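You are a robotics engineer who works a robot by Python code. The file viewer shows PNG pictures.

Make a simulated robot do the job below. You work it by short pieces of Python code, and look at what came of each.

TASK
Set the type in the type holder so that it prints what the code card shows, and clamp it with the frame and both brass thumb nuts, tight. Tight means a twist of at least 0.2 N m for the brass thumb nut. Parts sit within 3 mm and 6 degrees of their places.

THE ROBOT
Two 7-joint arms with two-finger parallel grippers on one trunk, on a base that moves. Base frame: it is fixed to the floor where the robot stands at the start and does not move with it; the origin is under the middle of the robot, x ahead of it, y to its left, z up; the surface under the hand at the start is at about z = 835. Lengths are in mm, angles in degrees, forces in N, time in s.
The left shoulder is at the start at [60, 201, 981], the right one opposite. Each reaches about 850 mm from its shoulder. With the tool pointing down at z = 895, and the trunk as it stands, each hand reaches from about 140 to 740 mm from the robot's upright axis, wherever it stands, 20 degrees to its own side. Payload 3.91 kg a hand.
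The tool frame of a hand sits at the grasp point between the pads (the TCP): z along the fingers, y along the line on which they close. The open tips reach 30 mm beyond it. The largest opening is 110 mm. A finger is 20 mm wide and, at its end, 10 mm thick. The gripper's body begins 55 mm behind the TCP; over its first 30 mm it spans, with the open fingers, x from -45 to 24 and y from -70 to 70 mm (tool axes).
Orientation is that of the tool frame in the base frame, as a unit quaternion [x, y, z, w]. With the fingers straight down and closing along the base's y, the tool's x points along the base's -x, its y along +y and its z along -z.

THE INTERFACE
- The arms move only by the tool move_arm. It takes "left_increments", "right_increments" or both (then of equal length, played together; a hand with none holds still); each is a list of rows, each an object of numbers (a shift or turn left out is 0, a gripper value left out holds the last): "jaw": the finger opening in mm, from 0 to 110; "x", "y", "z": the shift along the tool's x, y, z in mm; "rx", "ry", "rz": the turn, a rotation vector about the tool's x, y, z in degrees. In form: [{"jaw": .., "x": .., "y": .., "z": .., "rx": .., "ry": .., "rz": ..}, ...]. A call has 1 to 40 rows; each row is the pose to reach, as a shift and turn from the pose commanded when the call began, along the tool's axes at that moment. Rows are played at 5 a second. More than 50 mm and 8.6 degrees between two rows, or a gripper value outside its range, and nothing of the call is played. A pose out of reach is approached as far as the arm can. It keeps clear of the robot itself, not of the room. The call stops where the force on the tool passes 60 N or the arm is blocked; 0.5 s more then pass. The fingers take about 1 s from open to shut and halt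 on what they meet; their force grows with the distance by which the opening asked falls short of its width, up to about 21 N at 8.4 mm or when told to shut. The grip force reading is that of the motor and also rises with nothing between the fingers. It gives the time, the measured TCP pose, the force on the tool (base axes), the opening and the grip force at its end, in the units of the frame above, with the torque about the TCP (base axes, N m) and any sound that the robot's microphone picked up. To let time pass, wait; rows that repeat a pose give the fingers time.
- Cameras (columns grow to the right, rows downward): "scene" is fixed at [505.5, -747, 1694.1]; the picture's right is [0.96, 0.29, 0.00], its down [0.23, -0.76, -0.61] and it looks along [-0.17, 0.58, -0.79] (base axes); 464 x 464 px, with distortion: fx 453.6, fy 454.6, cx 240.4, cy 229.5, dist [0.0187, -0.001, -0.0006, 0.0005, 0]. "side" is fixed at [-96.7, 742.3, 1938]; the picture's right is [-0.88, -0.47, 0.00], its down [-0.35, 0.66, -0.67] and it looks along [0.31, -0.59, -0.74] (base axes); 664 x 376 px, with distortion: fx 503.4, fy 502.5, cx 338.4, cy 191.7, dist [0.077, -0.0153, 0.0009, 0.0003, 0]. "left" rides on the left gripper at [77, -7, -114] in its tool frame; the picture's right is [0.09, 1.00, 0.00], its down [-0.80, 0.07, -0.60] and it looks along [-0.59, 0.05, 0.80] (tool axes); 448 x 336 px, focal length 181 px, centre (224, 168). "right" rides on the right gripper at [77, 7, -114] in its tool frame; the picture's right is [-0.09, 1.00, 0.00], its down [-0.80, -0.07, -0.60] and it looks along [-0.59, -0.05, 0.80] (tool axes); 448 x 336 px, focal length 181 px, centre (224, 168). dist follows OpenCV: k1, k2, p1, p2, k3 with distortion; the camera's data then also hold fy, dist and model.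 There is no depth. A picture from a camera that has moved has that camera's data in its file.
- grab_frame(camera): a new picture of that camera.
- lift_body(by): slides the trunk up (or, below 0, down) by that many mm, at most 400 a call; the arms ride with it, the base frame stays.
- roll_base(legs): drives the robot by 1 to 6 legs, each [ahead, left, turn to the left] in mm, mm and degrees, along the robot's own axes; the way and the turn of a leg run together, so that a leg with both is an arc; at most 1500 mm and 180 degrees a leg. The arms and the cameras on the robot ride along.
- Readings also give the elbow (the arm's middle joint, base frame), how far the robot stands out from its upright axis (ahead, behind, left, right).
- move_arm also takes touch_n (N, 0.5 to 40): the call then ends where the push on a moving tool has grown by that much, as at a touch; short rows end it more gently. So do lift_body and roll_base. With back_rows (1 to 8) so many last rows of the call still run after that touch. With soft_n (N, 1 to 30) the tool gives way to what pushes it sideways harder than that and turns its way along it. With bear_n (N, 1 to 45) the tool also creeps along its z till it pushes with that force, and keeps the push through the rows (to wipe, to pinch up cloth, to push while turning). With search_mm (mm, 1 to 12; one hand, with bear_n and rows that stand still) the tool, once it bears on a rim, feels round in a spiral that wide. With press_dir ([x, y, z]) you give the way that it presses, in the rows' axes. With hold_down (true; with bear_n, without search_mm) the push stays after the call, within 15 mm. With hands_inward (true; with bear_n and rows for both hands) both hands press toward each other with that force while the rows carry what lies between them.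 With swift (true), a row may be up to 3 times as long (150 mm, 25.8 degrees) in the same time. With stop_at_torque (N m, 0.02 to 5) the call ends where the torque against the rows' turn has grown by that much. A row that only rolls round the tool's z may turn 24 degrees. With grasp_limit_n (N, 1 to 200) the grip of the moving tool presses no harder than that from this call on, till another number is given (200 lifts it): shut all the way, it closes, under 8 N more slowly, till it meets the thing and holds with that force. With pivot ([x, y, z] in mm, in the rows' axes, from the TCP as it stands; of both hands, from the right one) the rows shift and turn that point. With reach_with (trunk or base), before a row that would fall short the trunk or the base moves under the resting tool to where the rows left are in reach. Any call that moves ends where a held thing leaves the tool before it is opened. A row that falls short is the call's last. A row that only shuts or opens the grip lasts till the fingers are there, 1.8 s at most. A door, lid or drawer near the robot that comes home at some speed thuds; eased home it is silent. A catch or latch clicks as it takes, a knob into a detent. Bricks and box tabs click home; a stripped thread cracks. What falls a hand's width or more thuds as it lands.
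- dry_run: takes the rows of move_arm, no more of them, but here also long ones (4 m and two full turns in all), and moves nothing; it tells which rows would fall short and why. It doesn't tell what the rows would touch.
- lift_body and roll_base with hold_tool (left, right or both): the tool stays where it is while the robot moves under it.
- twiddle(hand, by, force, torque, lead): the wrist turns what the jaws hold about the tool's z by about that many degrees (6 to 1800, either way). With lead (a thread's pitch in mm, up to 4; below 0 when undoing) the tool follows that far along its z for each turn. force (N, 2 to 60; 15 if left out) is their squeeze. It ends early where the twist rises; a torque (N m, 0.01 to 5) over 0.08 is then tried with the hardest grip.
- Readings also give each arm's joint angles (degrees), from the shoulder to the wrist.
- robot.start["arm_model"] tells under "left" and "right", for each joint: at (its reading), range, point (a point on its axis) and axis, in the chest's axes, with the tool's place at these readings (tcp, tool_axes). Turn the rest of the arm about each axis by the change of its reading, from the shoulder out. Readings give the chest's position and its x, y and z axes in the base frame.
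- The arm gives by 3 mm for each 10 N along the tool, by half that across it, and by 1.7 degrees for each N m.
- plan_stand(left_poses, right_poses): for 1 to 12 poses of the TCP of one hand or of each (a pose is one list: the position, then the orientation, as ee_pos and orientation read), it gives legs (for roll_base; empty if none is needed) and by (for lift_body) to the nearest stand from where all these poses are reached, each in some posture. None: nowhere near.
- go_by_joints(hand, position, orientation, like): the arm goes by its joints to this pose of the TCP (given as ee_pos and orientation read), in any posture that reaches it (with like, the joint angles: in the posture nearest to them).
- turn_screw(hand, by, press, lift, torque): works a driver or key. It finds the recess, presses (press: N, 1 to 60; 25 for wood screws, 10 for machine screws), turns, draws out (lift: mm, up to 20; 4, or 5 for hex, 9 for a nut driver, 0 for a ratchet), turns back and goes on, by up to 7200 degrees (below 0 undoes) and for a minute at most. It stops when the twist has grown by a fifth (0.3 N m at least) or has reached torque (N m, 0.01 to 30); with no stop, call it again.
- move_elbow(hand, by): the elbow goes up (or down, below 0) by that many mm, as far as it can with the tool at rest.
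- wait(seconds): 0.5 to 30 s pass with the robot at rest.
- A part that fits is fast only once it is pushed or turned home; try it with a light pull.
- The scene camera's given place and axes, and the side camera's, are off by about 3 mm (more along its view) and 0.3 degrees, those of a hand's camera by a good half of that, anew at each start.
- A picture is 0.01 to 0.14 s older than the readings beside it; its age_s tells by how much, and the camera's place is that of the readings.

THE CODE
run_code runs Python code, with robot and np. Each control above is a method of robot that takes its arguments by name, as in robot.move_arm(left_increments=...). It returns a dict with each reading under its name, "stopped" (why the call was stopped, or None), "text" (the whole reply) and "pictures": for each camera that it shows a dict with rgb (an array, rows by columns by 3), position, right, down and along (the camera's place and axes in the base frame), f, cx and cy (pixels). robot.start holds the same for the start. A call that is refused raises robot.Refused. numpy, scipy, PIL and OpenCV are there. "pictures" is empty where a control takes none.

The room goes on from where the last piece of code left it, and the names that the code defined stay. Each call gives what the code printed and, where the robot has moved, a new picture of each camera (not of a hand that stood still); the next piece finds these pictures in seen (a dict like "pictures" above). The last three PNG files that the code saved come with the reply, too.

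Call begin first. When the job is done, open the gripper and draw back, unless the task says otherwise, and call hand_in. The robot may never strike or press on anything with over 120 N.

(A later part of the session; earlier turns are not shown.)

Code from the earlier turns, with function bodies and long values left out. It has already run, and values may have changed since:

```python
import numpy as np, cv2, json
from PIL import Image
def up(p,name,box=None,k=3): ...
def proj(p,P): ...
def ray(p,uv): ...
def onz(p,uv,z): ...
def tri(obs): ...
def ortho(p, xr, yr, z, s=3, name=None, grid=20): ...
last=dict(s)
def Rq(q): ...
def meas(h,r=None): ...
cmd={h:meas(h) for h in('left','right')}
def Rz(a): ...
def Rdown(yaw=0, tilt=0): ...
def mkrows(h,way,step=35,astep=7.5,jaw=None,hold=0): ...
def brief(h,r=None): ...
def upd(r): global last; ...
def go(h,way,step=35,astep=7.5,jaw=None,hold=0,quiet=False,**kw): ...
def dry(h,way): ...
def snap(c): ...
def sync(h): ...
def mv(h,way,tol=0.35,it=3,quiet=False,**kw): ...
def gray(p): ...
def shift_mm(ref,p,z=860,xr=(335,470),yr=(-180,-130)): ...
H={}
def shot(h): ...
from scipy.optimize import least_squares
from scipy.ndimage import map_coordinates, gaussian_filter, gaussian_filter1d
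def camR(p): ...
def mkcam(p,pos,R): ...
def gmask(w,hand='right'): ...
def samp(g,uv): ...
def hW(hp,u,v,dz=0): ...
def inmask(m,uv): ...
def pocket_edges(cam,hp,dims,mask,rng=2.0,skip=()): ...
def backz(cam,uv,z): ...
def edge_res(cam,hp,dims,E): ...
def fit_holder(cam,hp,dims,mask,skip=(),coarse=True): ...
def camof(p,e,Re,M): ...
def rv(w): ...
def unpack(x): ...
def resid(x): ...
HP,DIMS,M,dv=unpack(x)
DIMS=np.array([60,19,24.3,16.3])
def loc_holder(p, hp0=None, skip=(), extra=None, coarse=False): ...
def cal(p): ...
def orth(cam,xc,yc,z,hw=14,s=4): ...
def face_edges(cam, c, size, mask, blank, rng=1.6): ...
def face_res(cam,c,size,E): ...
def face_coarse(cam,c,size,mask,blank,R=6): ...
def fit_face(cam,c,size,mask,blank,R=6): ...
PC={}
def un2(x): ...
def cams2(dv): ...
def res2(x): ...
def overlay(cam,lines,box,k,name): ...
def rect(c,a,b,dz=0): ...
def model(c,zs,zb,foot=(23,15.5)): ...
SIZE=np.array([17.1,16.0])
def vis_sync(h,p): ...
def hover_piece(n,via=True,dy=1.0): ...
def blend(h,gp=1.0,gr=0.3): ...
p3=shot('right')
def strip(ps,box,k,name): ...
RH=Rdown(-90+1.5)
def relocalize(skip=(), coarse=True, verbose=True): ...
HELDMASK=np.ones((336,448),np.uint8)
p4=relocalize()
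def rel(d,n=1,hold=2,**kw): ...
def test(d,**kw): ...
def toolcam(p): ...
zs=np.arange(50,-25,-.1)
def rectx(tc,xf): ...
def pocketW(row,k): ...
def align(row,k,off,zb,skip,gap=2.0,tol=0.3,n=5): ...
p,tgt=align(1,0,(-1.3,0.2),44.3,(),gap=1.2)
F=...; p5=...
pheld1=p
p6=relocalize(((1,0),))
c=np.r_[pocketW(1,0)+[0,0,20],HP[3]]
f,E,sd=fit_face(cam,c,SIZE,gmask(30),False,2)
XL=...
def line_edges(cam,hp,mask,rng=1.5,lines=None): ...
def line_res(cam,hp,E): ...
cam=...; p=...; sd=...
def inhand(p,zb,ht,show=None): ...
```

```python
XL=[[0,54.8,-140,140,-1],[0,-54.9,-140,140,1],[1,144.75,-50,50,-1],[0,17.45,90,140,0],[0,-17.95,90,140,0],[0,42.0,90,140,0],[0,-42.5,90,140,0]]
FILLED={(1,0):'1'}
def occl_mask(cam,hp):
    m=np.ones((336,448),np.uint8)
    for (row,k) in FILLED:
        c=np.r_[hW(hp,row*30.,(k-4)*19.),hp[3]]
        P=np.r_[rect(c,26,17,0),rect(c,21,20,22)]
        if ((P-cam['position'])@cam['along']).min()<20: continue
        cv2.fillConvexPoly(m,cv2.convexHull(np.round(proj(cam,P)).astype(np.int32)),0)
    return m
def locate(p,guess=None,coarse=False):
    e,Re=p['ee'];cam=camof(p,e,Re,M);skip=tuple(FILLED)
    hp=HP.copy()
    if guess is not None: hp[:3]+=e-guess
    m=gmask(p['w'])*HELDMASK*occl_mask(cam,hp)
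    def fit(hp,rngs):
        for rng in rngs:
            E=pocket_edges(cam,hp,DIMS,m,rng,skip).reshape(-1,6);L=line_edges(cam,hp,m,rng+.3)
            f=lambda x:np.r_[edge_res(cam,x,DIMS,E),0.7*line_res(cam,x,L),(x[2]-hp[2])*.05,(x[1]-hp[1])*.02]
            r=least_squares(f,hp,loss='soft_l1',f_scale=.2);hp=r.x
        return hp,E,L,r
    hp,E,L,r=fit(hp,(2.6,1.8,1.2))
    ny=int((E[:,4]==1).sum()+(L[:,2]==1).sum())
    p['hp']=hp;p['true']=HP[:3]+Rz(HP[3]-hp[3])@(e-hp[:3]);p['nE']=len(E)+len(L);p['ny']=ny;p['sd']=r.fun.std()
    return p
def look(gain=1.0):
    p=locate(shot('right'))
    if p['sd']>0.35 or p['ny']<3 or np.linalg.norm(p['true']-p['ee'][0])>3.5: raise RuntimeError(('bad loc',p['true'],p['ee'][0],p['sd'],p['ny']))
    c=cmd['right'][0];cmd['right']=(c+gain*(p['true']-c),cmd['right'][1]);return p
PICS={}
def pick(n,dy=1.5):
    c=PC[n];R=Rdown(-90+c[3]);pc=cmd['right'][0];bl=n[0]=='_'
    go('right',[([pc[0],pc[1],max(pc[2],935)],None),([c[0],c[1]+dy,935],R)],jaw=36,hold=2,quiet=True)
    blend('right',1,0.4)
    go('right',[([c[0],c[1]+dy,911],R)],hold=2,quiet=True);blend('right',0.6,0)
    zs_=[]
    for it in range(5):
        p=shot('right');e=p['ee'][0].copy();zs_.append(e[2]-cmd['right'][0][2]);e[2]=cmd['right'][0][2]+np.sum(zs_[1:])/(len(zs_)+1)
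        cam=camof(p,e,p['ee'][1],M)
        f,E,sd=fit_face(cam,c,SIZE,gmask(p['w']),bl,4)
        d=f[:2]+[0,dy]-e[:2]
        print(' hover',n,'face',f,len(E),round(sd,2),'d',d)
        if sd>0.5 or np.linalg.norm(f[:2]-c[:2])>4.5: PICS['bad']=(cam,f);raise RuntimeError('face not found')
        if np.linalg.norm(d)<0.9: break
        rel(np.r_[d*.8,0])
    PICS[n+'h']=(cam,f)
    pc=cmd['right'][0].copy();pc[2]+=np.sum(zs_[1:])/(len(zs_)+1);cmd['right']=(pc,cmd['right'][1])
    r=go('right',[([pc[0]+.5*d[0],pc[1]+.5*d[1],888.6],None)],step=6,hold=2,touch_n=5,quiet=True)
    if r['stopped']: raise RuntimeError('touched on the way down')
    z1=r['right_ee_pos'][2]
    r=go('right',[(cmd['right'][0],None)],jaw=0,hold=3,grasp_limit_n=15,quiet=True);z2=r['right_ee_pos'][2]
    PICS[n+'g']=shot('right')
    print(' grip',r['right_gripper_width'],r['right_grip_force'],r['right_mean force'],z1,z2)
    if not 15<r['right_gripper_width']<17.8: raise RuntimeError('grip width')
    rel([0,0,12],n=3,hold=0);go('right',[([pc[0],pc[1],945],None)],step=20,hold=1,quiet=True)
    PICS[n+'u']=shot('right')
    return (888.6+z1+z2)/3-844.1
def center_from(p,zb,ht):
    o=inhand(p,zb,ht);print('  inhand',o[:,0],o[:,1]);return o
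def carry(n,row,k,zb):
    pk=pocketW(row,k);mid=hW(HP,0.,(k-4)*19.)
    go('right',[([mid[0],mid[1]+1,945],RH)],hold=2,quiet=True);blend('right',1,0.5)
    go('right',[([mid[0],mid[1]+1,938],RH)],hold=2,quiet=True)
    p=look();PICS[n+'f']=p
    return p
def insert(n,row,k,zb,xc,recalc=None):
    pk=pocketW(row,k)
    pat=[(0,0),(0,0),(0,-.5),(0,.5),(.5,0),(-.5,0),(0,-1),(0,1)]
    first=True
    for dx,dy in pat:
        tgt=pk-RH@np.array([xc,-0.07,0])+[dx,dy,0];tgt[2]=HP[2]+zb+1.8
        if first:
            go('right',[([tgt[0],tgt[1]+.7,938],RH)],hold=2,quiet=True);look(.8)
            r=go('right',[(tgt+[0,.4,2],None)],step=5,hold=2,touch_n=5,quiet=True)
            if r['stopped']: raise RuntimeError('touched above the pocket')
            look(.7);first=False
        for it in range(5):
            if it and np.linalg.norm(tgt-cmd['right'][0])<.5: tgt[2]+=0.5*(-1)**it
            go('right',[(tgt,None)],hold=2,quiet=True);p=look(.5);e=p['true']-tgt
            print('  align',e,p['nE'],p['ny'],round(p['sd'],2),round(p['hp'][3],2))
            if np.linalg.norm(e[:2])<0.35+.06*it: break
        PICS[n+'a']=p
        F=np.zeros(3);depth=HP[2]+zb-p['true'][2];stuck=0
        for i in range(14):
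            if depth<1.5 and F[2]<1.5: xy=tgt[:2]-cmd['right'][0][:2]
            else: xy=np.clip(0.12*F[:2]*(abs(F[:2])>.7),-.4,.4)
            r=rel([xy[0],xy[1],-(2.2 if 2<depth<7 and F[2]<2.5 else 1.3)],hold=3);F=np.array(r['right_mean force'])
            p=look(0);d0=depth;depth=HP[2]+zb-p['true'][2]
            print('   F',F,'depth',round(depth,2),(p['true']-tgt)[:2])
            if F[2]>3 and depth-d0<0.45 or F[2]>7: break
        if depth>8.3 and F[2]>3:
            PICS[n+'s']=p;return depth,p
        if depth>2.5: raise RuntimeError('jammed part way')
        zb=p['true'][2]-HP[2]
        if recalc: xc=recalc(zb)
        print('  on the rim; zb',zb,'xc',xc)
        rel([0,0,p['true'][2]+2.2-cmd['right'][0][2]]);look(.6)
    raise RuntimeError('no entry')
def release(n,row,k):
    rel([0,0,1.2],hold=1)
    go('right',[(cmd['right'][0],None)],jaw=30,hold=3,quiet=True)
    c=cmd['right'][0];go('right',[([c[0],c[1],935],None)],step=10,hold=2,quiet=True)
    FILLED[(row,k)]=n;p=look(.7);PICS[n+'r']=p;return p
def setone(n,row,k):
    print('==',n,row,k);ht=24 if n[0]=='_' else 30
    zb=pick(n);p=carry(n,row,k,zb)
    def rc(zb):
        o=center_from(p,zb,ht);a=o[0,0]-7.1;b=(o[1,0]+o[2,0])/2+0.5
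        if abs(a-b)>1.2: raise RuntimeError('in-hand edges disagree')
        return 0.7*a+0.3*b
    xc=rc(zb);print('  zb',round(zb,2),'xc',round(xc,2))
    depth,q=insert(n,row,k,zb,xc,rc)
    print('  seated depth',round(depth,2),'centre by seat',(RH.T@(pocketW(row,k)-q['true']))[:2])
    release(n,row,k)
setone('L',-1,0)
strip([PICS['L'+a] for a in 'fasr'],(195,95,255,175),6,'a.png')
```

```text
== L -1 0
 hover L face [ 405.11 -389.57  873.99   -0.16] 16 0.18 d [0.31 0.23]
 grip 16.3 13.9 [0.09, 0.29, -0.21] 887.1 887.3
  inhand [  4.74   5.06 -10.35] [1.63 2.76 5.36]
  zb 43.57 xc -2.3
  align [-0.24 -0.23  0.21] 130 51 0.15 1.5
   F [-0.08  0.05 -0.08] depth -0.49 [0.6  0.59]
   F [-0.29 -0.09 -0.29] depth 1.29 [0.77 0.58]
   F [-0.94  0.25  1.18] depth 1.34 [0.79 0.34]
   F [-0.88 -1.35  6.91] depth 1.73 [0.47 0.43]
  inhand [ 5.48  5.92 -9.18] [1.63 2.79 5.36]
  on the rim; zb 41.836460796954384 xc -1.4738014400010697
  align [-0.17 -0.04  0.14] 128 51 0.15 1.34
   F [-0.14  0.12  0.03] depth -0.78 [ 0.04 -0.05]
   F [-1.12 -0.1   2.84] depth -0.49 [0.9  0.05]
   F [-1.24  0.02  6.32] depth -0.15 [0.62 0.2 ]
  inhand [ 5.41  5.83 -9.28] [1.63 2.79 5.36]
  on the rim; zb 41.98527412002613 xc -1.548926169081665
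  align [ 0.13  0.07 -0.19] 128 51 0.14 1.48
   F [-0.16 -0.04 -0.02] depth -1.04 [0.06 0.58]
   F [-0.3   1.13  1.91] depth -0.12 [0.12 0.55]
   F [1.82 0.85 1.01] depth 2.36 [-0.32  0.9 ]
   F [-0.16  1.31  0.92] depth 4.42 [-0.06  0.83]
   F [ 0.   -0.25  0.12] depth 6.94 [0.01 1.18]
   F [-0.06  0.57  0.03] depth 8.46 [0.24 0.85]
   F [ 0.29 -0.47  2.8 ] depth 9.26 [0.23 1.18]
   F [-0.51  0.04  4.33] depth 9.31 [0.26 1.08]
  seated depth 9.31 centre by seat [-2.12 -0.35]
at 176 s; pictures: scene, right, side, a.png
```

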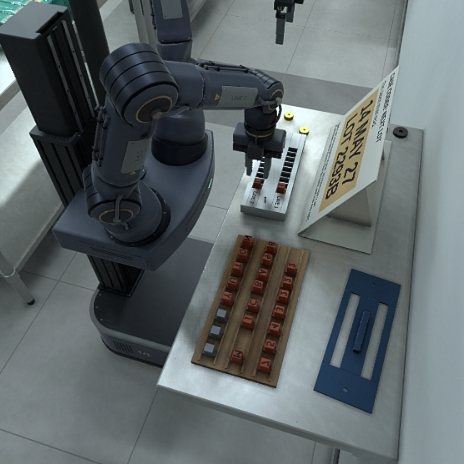

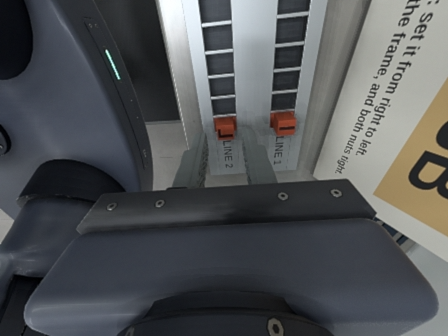

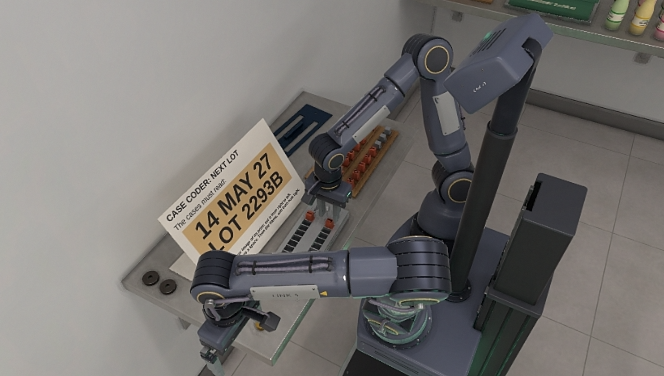

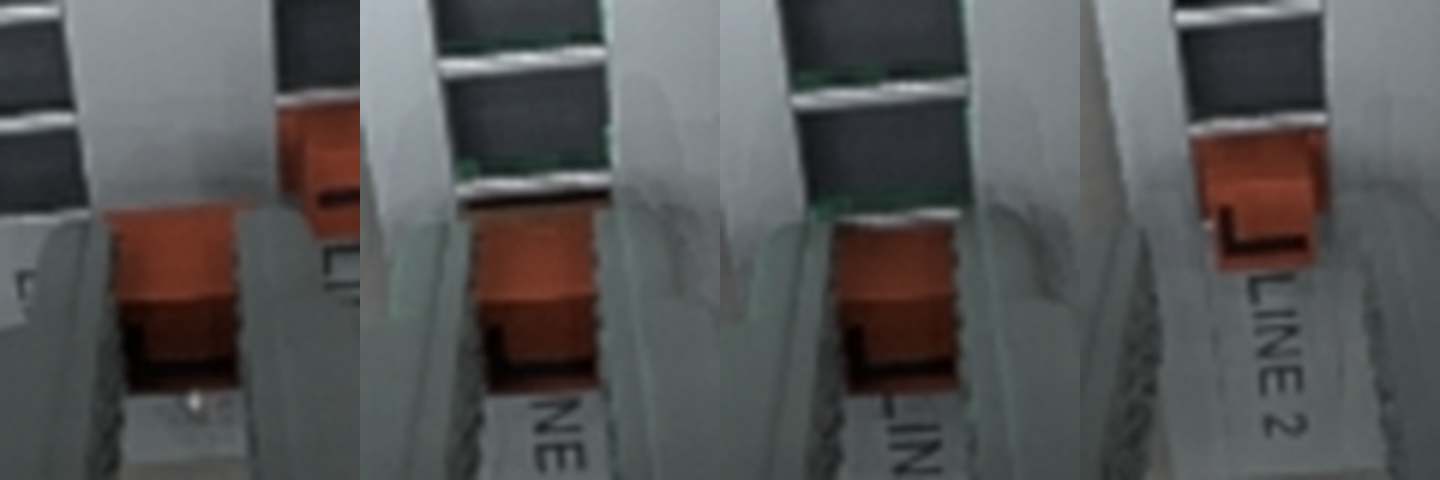

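```python
def insert(n,row,k,zb,xc,recalc=None):
    pk=pocketW(row,k)
    pat=[(0,0),(0,0),(0,-.6),(0,.6),(0,-1.2),(0,1.2)]
    first=True
    for dx,dy in pat:
        tgt=pk-RH@np.array([xc,-0.15,0])+[dx,dy,0];tgt[2]=HP[2]+zb+1.8
        if first:
            go('right',[([tgt[0],tgt[1]+.7,938],RH)],hold=2,quiet=True);look(.8)
            r=go('right',[(tgt+[0,.4,2],None)],step=5,hold=2,touch_n=5,quiet=True)
            if r['stopped']: raise RuntimeError('touched above the pocket')
            look(.6);first=False
        for it in range(3):
            tgt[2]+=0.6*(-1)**it
            go('right',[(tgt,None)],hold=2,quiet=True);p=look(1/(it+2));e=p['true']-tgt
            print('  align',e,p['nE'],p['ny'],round(p['sd'],2),round(p['hp'][3],2))
            if it and np.linalg.norm(e[:2])<0.5: break
        PICS[n+'a']=p
        F=np.zeros(3);depth=HP[2]+zb-p['true'][2];wig=0
        for i in range(18):
            if depth<0.5 and np.linalg.norm(F)<1.0: xy=tgt[:2]-cmd['right'][0][:2]
            else: xy=np.clip(0.14*F[:2]*(abs(F[:2])>.6),-.4,.4)
            r=rel([xy[0],xy[1],-(2.2 if 2.5<depth<7 and F[2]<2.5 else 1.2)],hold=3);F=np.array(r['right_mean force'])
            p=look(0);d0=depth;depth=HP[2]+zb-p['true'][2]
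            print('   F',F,'depth',round(depth,2),(p['true']-tgt)[:2])
            if F[2]>3 and depth-d0<0.6 or F[2]>7:
                if depth>8.3 or wig>=2: break
                c=cmd['right'][0].copy();rad=.7+.4*wig;wig+=1
                go('right',[(c+[rad*np.cos(a),rad*np.sin(a),0],None) for a in np.arange(0,6.3,np.pi/4)]+[(c,None)],hold=3,quiet=True)
                F=np.array(last['right_mean force']);p=look(0);depth=HP[2]+zb-p['true'][2]
                print('   circled F',F,'depth',round(depth,2),(p['true']-tgt)[:2])
                if F[2]>5.5: break
        if depth>8.3 and F[2]>3:
            PICS[n+'s']=p;return depth,p
        if depth>2.8: raise RuntimeError('jammed part way')
        zb=p['true'][2]-HP[2]+.4
        if recalc: xc=recalc(zb)
        print('  on the rim; zb',zb,'xc',xc)
        rel([0,0,p['true'][2]+2.6-cmd['right'][0][2]]);look(.6)
    raise RuntimeError('no entry')
def setone(n,row,k):
    print('==',n,row,k);ht=24 if n[0]=='_' else 30
    zb=pick(n);p=carry(n,row,k,zb)
    def rc(zb):
        o=center_from(p,zb,ht);a=o[0,0]-7.15;b=(o[1,0]+o[2,0])/2+0.35
        if abs(a-b)>1.2: raise RuntimeError('in-hand edges disagree')
        return 0.6*a+0.4*b
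    xc=rc(zb);print('  zb',round(zb,2),'xc',round(xc,2))
    depth,q=insert(n,row,k,zb,xc,rc)
    zt=q['true'][2]-HP[2]+10
    print('  seated depth',round(depth,2),'zb by seat',round(zt,2),'xc for that',round(rc(zt),2),'centre by seat',(RH.T@(pocketW(row,k)-q['true']))[:2])
    release(n,row,k)
setone('4',1,1)
setone('O',-1,1)
strip([PICS['4'+a] for a in 'fasr'],(195,95,255,175),6,'a.png')
strip([PICS['O'+a] for a in 'fasr'],(195,95,255,175),6,'b.png')
```

```text
== 4 1 1
 hover 4 face [ 458.34 -352.38  873.99   -0.05] 15 0.25 d [1.94 0.22]
 hover 4 face [ 458.58 -351.84  873.99    0.7 ] 16 0.22 d [0.78 0.16]
 grip 16.1 12.9 [0.08, 0.17, -0.06] 887.8 887.8
  inhand [ 6.75  7.18 -8.15] [1.48 2.91 5.15]
  zb 43.97 xc -0.29
  align [ 0.23  0.27 -0.35] 145 58 0.16 1.42
  align [0.35 0.22 0.19] 144 58 0.17 1.44
   F [-0.29  0.27  0.16] depth -0.91 [ 0.26 -0.38]
   F [-0.14  0.05 -0.23] depth 0.86 [-0.6  -0.14]
   F [0.01 0.65 0.59] depth 1.5 [-0.2  -0.41]
   F [ 0.14 -0.01 -0.32] depth 3.08 [-0.24  0.18]
   F [ 0.65 -0.01  0.04] depth 5.31 [-0.53  0.06]
   F [-0.06  0.55  0.21] depth 7.05 [-0.28 -0.21]
   F [-0.07 -0.04 -0.13] depth 8.64 [-0.25  0.37]
   F [ 0.05 -0.05 -0.01] depth 9.49 [-0.03 -0.09]
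   F [ 1.78 -0.11  1.67] depth 10.63 [-0.6   0.21]
   F [0.27 0.34 4.26] depth 10.7 [-0.51  0.15]
  inhand [ 7.06  7.56 -7.69] [1.48 2.91 5.15]
  seated depth 10.7 zb by seat 43.27 xc for that 0.06 centre by seat [-0.45  0.35]
== O -1 1
 hover O face [ 348.7  -199.5   873.99    0.76] 16 0.18 d [-0.7  1.2]
 hover O face [ 348.77 -200.53  873.99    0.41] 15 0.22 d [-0.83 -0.53]
 hover O face [ 348.73 -200.62  873.99    0.56] 15 0.21 d [-0.87 -0.52]
 hover O face [ 349.1  -200.75  873.99    0.5 ] 16 0.21 d [ 0.3  -0.45]
 grip 16.3 11.7 [0.03, -0.1, -0.22] 887.8 888.1
  inhand [ 5.67  6.09 -9.11] [1.63 2.72 5.75]
  zb 44.07 xc -1.35
  align [ 0.14 -0.04  0.32] 128 51 0.15 1.42
  align [0.1  0.37 0.22] 127 51 0.15 1.4
   F [-0.26 -0.04  0.  ] depth -0.37 [0.07 0.9 ]
   F [-0.12  0.01  0.12] depth 1.27 [0.18 0.5 ]
   F [-0.66  0.51 -0.23] depth 1.81 [0.2  0.15]
   F [-0.2  -0.49  0.06] depth 2.65 [0.11 0.71]
   F [-0.13 -1.54  0.65] depth 5.05 [0.1  0.85]
   F [-0.51  0.52 -0.13] depth 7.81 [0.23 0.36]
   F [-0.44  0.15  0.49] depth 8.16 [0.21 0.1 ]
   F [-0.16 -0.24  0.24] depth 9.84 [0.18 0.59]
   F [-0.44  0.47  1.62] depth 9.92 [0.21 0.53]
   F [-1.04  0.35  7.13] depth 10.12 [0.12 0.37]
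  inhand [ 5.73  6.15 -9.02] [1.63 2.72 5.75]
  seated depth 10.12 zb by seat 43.94 xc for that -1.29 centre by seat [-1.71 -0.28]
at 240 s; pictures: scene, right, side, a.png, b.png
```

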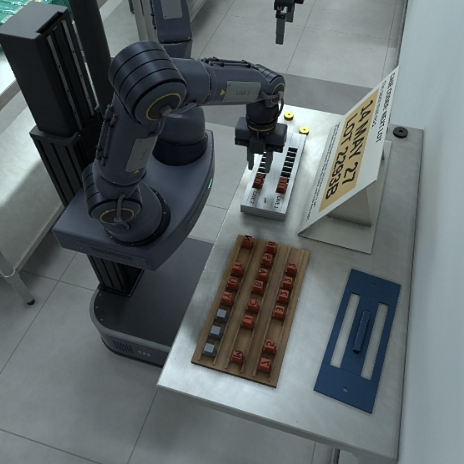

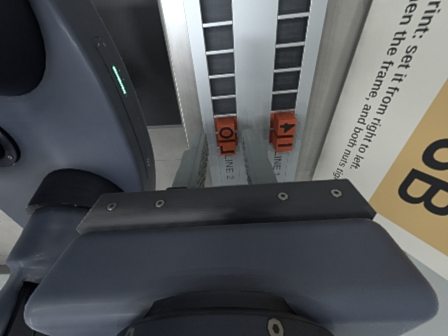

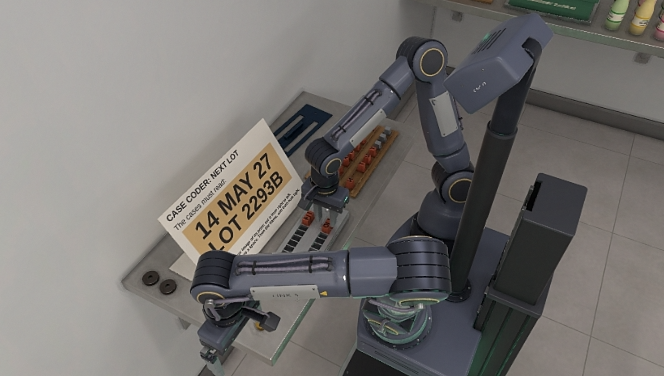

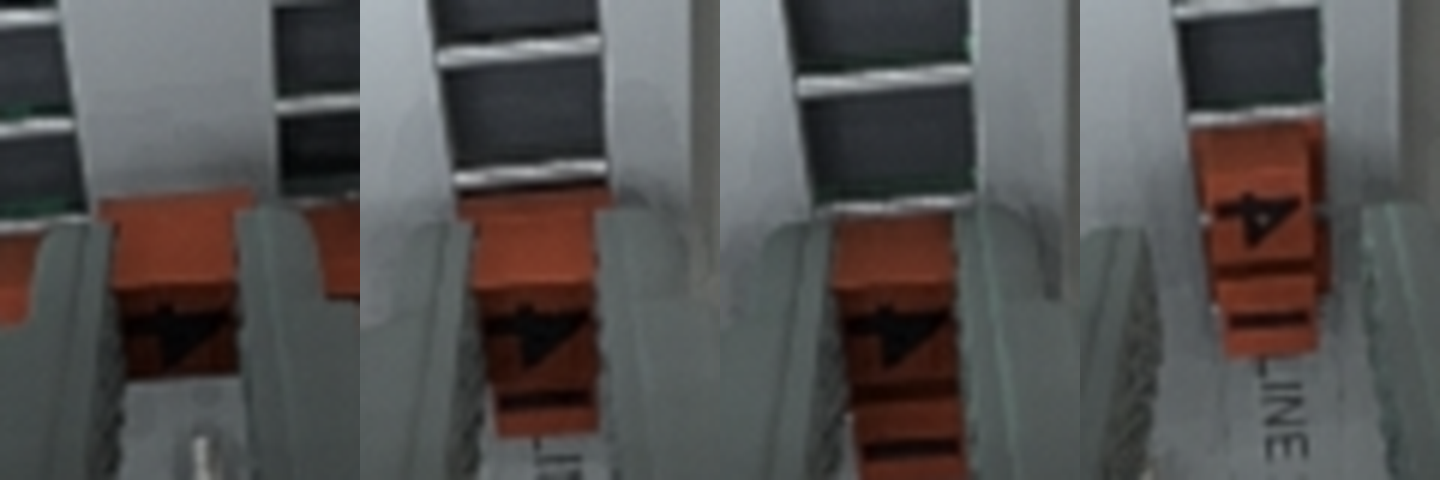

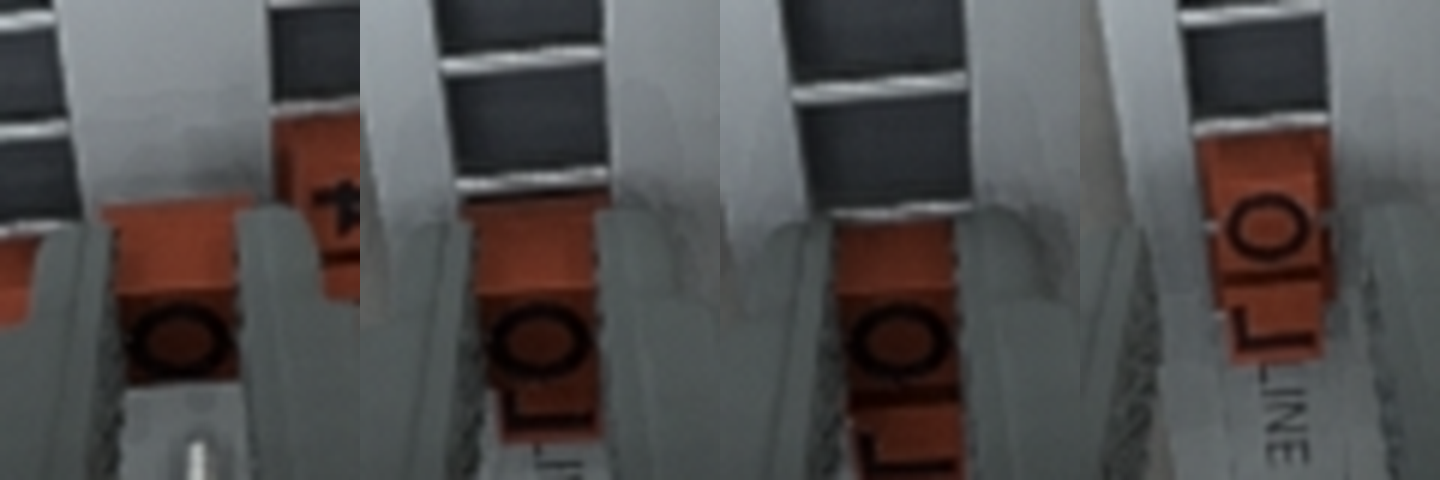

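```python
n='_a'
zb=pick(n)-.4;print(zb);p=carry(n,1,2,zb)
print(inhand(PICS[n+'u'],zb,24).T,inhand(p,zb,24).T)
strip([PICS[n+a] for a in 'guf'],(195,95,255,175),8,'a.png')
overlay(PICS[n+'h'][0],model(PICS[n+'h'][1],854,844,(24,16)),(170,70,290,190),6,'b.png')
```

```text
hover _a face [ 349.13 -352.7   867.75   -0.46] 16 0.11 d [ 0.13 -0.7 ]
 grip 16.5 13.1 [0.26, 0.15, 0.9] 887.0 888.9
43.66666666666661
[[ 5.76  5.91 -9.31]
 [ 1.26  2.56  2.64]] [[ 5.8   5.91 -9.31]
 [ 0.74  3.3   4.77]]
at 256 s; pictures: scene, right, side, a.png, b.png
```

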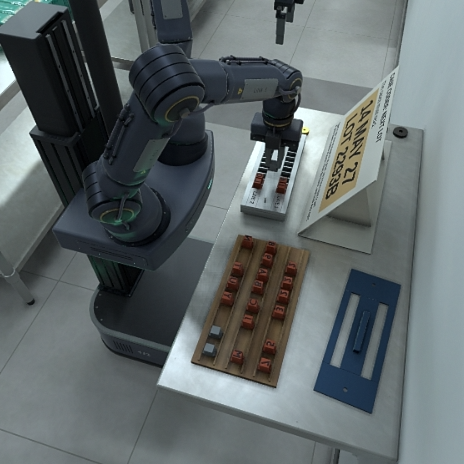

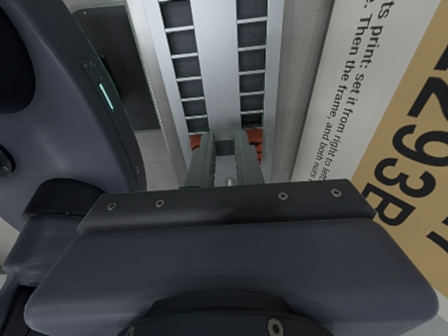

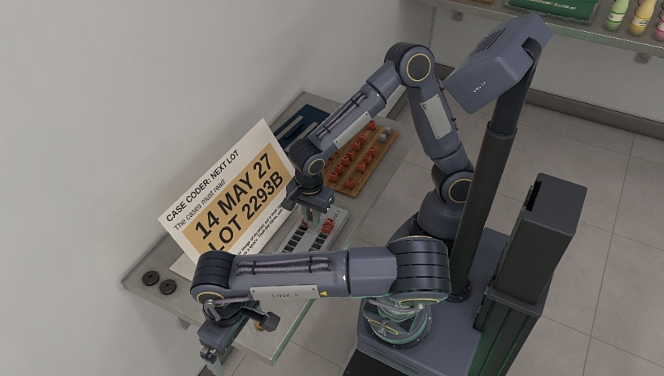

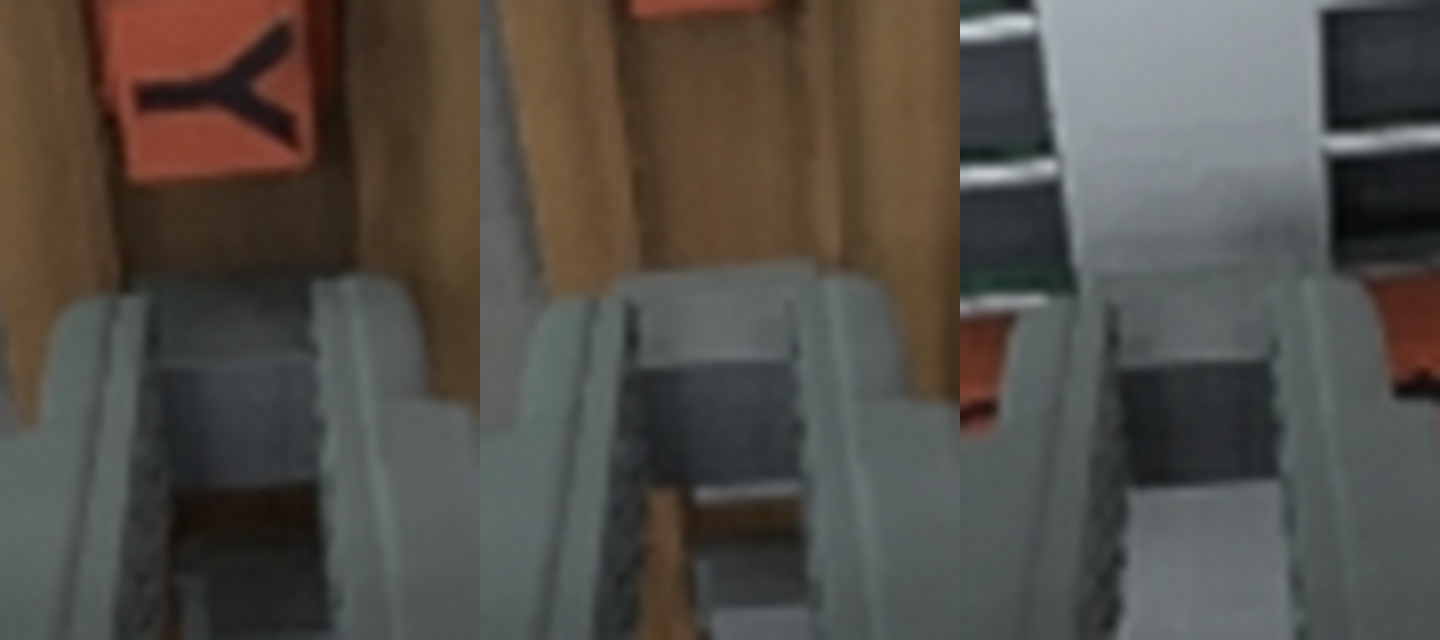

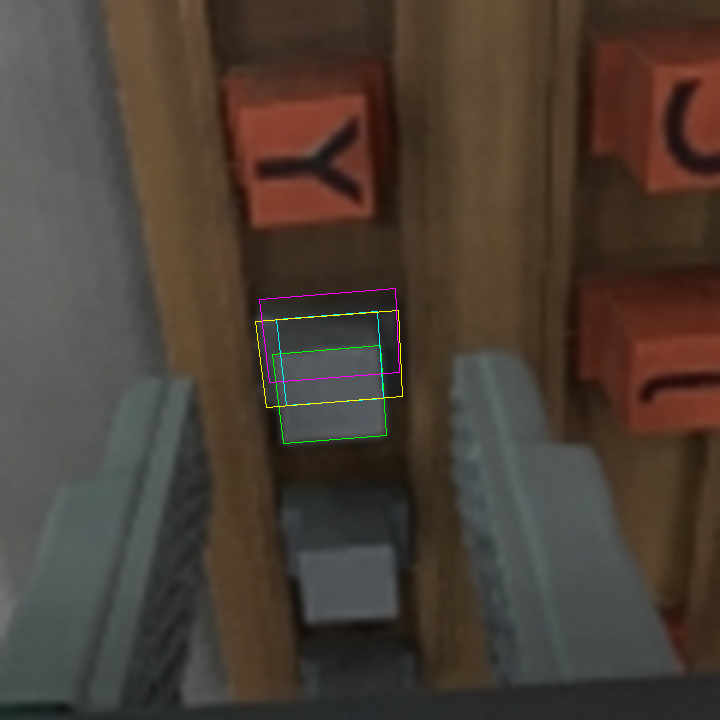

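```python
def finish(n,row,k,zb,p):
    ht=24 if n[0]=='_' else 30
    def rc(zb):
        o=center_from(p,zb,ht);a=o[0,0]-7.4;b=(o[1,0]+o[2,0])/2+0.1
        if abs(a-b)>1.2: raise RuntimeError('in-hand edges disagree')
        return 0.5*a+0.5*b
    xc=rc(zb);print('  zb',round(zb,2),'xc',round(xc,2))
    depth,q=insert(n,row,k,zb,xc,rc)
    zt=q['true'][2]-HP[2]+10
    print('  seated depth',round(depth,2),'zb by seat',round(zt,2),'centre by seat',(RH.T@(pocketW(row,k)-q['true']))[:2])
    release(n,row,k)
def setone(n,row,k):
    print('==',n,row,k)
    zb=pick(n)-.4;p=carry(n,row,k,zb);finish(n,row,k,zb,p)
def sheet(ns,name):
    W=Image.new('RGB',(1200,400*len(ns)))
    for j,n in enumerate(ns):
        strip([PICS[n+a] for a in 'fasr'],(195,95,255,175),5,'/tmp/t.png');W.paste(Image.open('/tmp/t.png'),(0,400*j))
    W.save(name)
finish('_a',1,2,zb,p)
setone('T',-1,2)
setone('M',1,3)
sheet(['_a','T','M'],'a.png')
```

```text
inhand [ 5.8   5.91 -9.31] [0.74 3.3  4.77]
  zb 43.67 xc -1.6
  align [-0.5  -0.55 -0.09] 143 57 0.16 1.53
  align [ 0.5   0.37 -0.26] 144 57 0.16 1.53
  align [ 0.34  0.34 -0.78] 144 57 0.16 1.53
   F [-0.16  0.04 -0.07] depth -1.63 [0.37 0.36]
   F [-0.47  1.18  1.58] depth -0.22 [-0.2   0.16]
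   F [-0.09  1.61  0.59] depth 1.49 [0.12 0.13]
   F [-0.93  1.36  1.09] depth 1.85 [0.21 0.19]
   F [-1.39  1.34  1.89] depth 3.25 [0.23 0.23]
   F [-0.68 -0.03  0.14] depth 5.53 [0.13 0.6 ]
   F [-0.14 -0.97  0.48] depth 8.34 [-0.25  0.8 ]
   F [ 0.03 -0.05  2.2 ] depth 9.26 [-0.07  0.57]
   F [0.29 0.23 2.69] depth 9.28 [-0.08  0.49]
   F [0.99 0.47 7.08] depth 9.25 [-0.19  0.48]
  seated depth 9.25 zb by seat 44.42 centre by seat [-2.09  0.03]
== T -1 2
 hover T face [ 349.18 -238.4   873.99   -0.12] 13 0.2 d [-0.72  0.2 ]
 grip 16.2 12.3 [-0.07, -0.21, 0.1] 887.9 887.9
  inhand [ 6.05  6.54 -8.65] [1.55 2.99 5.98]
  zb 43.63 xc -1.15
  align [-0.61  0.51  0.6 ] 125 51 0.15 1.46
  align [-0.51  0.6  -0.06] 125 51 0.15 1.44
  align [-0.09  0.32 -0.31] 125 51 0.15 1.45
   F [0.06 0.22 0.15] depth -1.43 [ 0.12 -0.07]
   F [ 0.07  0.02 -0.56] depth 0.27 [0.08 0.52]
   F [ 0.32  0.09 -0.38] depth 0.89 [0.32 0.1 ]
   F [ 0.24 -0.24 -0.02] depth 2.45 [0.24 0.71]
   F [ 0.06 -0.02  0.21] depth 3.61 [0.12 0.09]
   F [0.04 0.71 0.27] depth 6.09 [-0.02 -0.06]
   F [0.55 1.92 1.04] depth 7.8 [-0.21 -0.07]
   F [-0.42  1.72  0.81] depth 9.22 [-0.08 -0.06]
   F [-0.29 -1.15  4.82] depth 9.28 [-0.14  0.19]
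  seated depth 9.28 zb by seat 44.35 centre by seat [-1.35 -0.01]
== M 1 3
 hover M face [ 404.62 -423.6   873.99    3.88] 12 0.34 d [-0.48  4.2 ]
 hover M face [ 402.64 -422.44  873.99    0.37] 12 0.38 d [-0.06  0.16]
Traceback (most recent call last):
  File "code31", line 23, in <module>
    setone('M',1,3)
    ~~~~~~^^^^^^^^^
  File "code31", line 15, in setone
    zb=pick(n)-.4;p=carry(n,row,k,zb);finish(n,row,k,zb,p)
       ~~~~^^^
  File "code28", line 44, in pick
    if sd>0.5 or np.linalg.norm(f[:2]-c[:2])>4.5: PICS['bad']=(cam,f);raise RuntimeError('face not found')
                                                                      ^^^^^^^^^^^^^^^^^^^^^^^^^^^^^^^^^^^^
RuntimeError: face not found
at 308 s; pictures: scene, right, side
```

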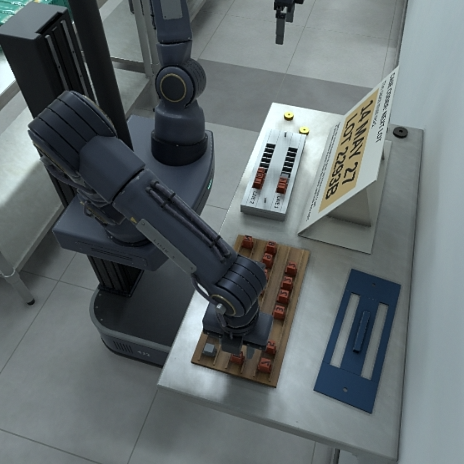

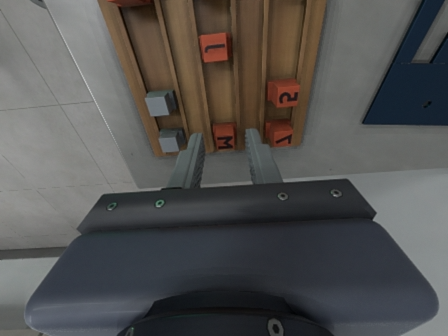

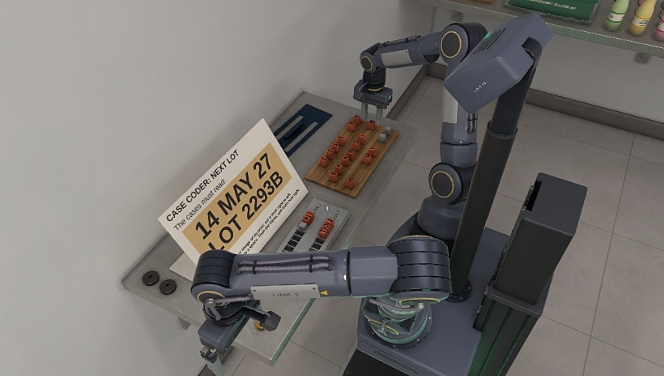

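```python
cam,f=PICS['bad']
for n in('5','7','J','_b','_c'):
    g,E,sd=fit_face(cam,PC[n],SIZE,gmask(36),n[0]=='_',3);print(n,g-PC[n],len(E),round(sd,2))
overlay(cam,[(rect(f,17,16),(255,255,0)),(rect(PC['M'],17,16),(0,255,0))],(190,105,260,165),14,'a.png')
```

```text
5 [-1.16  0.22  0.   -0.41] 15 0.16
7 [-1.07 -0.02  0.    1.34] 9 0.31
J [-1.39  0.3   0.    0.35] 16 0.24
_b [-1.48  0.19  0.   -0.39] 16 0.09
_c [-1.49  0.18  0.   -0.3 ] 9 0.1
at 308 s; pictures: a.png
```

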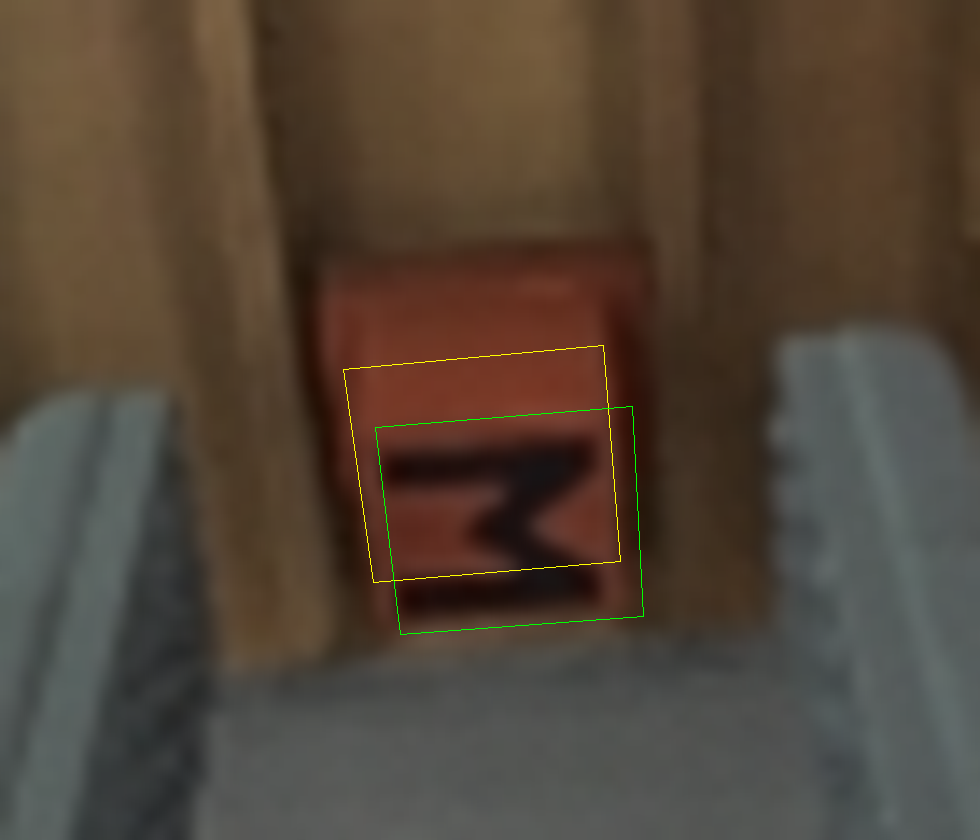

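```python
def tray_offset(cam,w):
    m=gmask(w);ds=[]
    for q,c in PC.items():
        if q in FILLED.values() or q in('M','N'): continue
        if ((c[:3]-cam['position'])@cam['along'])<60: continue
        if not inmask(m,proj(cam,rect(c,20,19))).all(): continue
        g,E,sd=fit_face(cam,c,SIZE,m,q[0]=='_',3)
        if sd<.33 and len(E)>=12: ds.append(g[:2]-c[:2])
    return np.array(ds)
def pick(n,dy=1.6):
    c=PC[n];R=Rdown(-90+c[3]);pc=cmd['right'][0];bl=n[0]=='_'
    go('right',[([pc[0],pc[1],max(pc[2],935)],None),([c[0],c[1]+dy,935],R)],jaw=36,hold=2,quiet=True)
    blend('right',1,0.4)
    go('right',[([c[0],c[1]+dy,911],R)],hold=2,quiet=True);blend('right',0.6,0)
    zs_=[]
    for it in range(5):
        p=shot('right');e=p['ee'][0].copy();zs_.append(e[2]-cmd['right'][0][2]);e[2]=cmd['right'][0][2]+np.sum(zs_[1:])/(len(zs_)+1)
        cam=camof(p,e,p['ee'][1],M)
        ds=tray_offset(cam,p['w'])
        if len(ds)==0: PICS['bad']=(cam,c);raise RuntimeError('no faces found')
        f=c.copy();f[:2]+=np.median(ds,0)
        d=f[:2]+[0,dy]-e[:2]
        print(' hover',n,'off',np.median(ds,0),len(ds),'spread',np.abs(ds-np.median(ds,0)).max(0),'d',d)
        if np.linalg.norm(f[:2]-c[:2])>3.5: PICS['bad']=(cam,f);raise RuntimeError('face not found')
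        if np.linalg.norm(d)<1.0: break
        rel(np.r_[d*.8,0])
    PICS[n+'h']=(cam,f)
    pc=cmd['right'][0].copy();pc[2]+=np.sum(zs_[1:])/(len(zs_)+1);cmd['right']=(pc,cmd['right'][1])
    r=go('right',[([pc[0]+.5*d[0],pc[1]+.5*d[1],888.6],None)],step=6,hold=2,touch_n=5,quiet=True)
    if r['stopped']: raise RuntimeError('touched on the way down')
    z1=r['right_ee_pos'][2]
    r=go('right',[(cmd['right'][0],None)],jaw=0,hold=3,grasp_limit_n=15,quiet=True);z2=r['right_ee_pos'][2]
    PICS[n+'g']=shot('right')
    print(' grip',r['right_gripper_width'],r['right_grip_force'],r['right_mean force'],z1,z2)
    if not 15<r['right_gripper_width']<17.8: raise RuntimeError('grip width')
    rel([0,0,12],n=3,hold=0);go('right',[([pc[0],pc[1],945],None)],step=20,hold=1,quiet=True)
    PICS[n+'u']=shot('right')
    return (888.6+z1+z2)/3-844.1+.3
setone('M',1,3)
setone('_b',-1,3)
setone('A',1,4)
sheet(['M','_b','A'],'a.png')
```

```text
== M 1 3
 hover M off [-0.27  0.68] 2 spread [0.2  0.03] d [1.37 1.55]
 hover M off [-0.01  0.56] 3 spread [0.24 0.14] d [-0.27  0.43]
 grip 16.1 13.8 [-0.02, 0.41, 0.94] 886.4 888.0
  inhand [  4.74   5.06 -10.71] [0.95 1.29 6.54]
  zb 43.47 xc -2.69
  align [0.72 0.15 0.21] 145 57 0.17 1.4
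  align [0.67 0.62 0.07] 150 57 0.17 1.42
  align [-0.18  0.1  -0.25] 145 56 0.17 1.4
   F [-0.1   0.01 -0.26] depth -0.6 [-0.16  0.74]
   F [-0.21  0.15 -0.34] depth 0.22 [-0.03  0.3 ]
   F [-0.41  0.42  0.33] depth 0.89 [0.22 0.  ]
   F [-0.56  0.6   3.42] depth 1.01 [0.33 0.27]
   circled F [-0.95  0.33  0.77] depth 2.59 [0.38 0.28]
   F [0.1  0.58 0.27] depth 5.07 [0.23 0.32]
   F [0.08 1.11 0.83] depth 6.64 [0.29 0.22]
   F [-0.38 -0.33 -0.57] depth 9.63 [0.27 0.84]
   F [0.24 0.31 0.62] depth 10.06 [-0.39  0.31]
   F [-0.06 -1.69  4.49] depth 9.82 [-0.46  0.65]
  seated depth 9.82 zb by seat 43.65 centre by seat [-3.36  0.29]
== _b -1 3
 hover _b off [ 0.49 -1.19] 5 spread [0.24 0.2 ] d [ 0.58 -0.84]
 hover _b off [ 0.53 -1.16] 4 spread [0.16 0.17] d [ 0.52 -0.71]
 grip 16.3 13.1 [0.11, -0.16, 0.36] 888.9 888.7
  inhand [ 6.1   6.46 -9.  ] [0.67 3.2  4.54]
  zb 44.53 xc -1.23
  align [-0.02 -0.23 -0.42] 125 52 0.15 1.46
  align [ 0.03 -0.25  0.27] 125 52 0.15 1.45
   F [ 0.31  0.23 -0.25] depth -0.22 [ 0.33 -0.61]
   F [ 0.12 -0.25 -0.3 ] depth 0.71 [-0.17  0.28]
   F [ 0.45 -0.42  0.11] depth 1.4 [ 0.06 -0.07]
   F [0.52 0.29 0.4 ] depth 2.18 [-0.34  0.05]
   F [ 0.66 -0.61  0.63] depth 3.95 [-0.23  0.33]
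   F [ 0.35  0.14 -0.27] depth 5.6 [-0.01 -0.02]
   F [0.02 0.61 0.03] depth 8.19 [ 0.25 -0.26]
   F [ 0.05 -0.09  0.12] depth 9.82 [0.22 0.27]
   F [ 0.86 -1.12  3.55] depth 10.16 [-0.22  0.27]
  seated depth 10.16 zb by seat 44.38 centre by seat [-1.51  0.06]
== A 1 4
 hover A off [-0.85 -1.61] 4 spread [0.19 0.38] d [-0.63 -0.81]
 hover A off [-0.74  0.12] 4 spread [0.1  0.28] d [-0.92  0.41]
 hover A off [0.12 0.21] 5 spread [0.13 0.17] d [ 1.14 -0.1 ]
 hover A off [-1.02  0.34] 4 spread [0.22 0.11] d [0.2  0.53]
 grip 16.2 12.7 [0.07, 0.0, 0.69] 890.2 888.8
  inhand [ 5.66  5.91 -9.24] [1.6  2.61 5.4 ]
  zb 45.0 xc -1.65
  align [0.17 0.47 0.25] 137 51 0.15 1.59
  align [0.49 0.17 0.08] 133 48 0.15 1.58
  align [ 0.41  0.18 -0.54] 132 48 0.15 1.58
   F [ 0.1   0.24 -0.08] depth -1.92 [0.45 0.21]
   F [ 0.03 -0.05 -0.12] depth -0.1 [ 0.64 -0.21]
   F [ 0.2  -0.01 -0.04] depth 1.38 [-0.25 -0.27]
   F [-0.05 -0.78  0.53] depth 2.0 [-0.31 -0.04]
   F [ 0.06 -0.16  0.11] depth 3.84 [-0.17 -0.39]
   F [ 0.16 -0.69  0.25] depth 6.53 [-0.2  -0.05]
   F [ 0.   -0.21 -0.25] depth 8.32 [-0.03 -0.39]
   F [-0.29  0.96  0.41] depth 10.02 [ 0.13 -0.67]
   F [-0.05 -0.73  1.02] depth 10.39 [ 0.08 -0.37]
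   F [-1.19 -0.21  4.78] depth 10.4 [ 0.13 -0.28]
  seated depth 10.4 zb by seat 44.6 centre by seat [-1.37 -0.28]
at 404 s; pictures: scene, right, side, t.png, a.png
```

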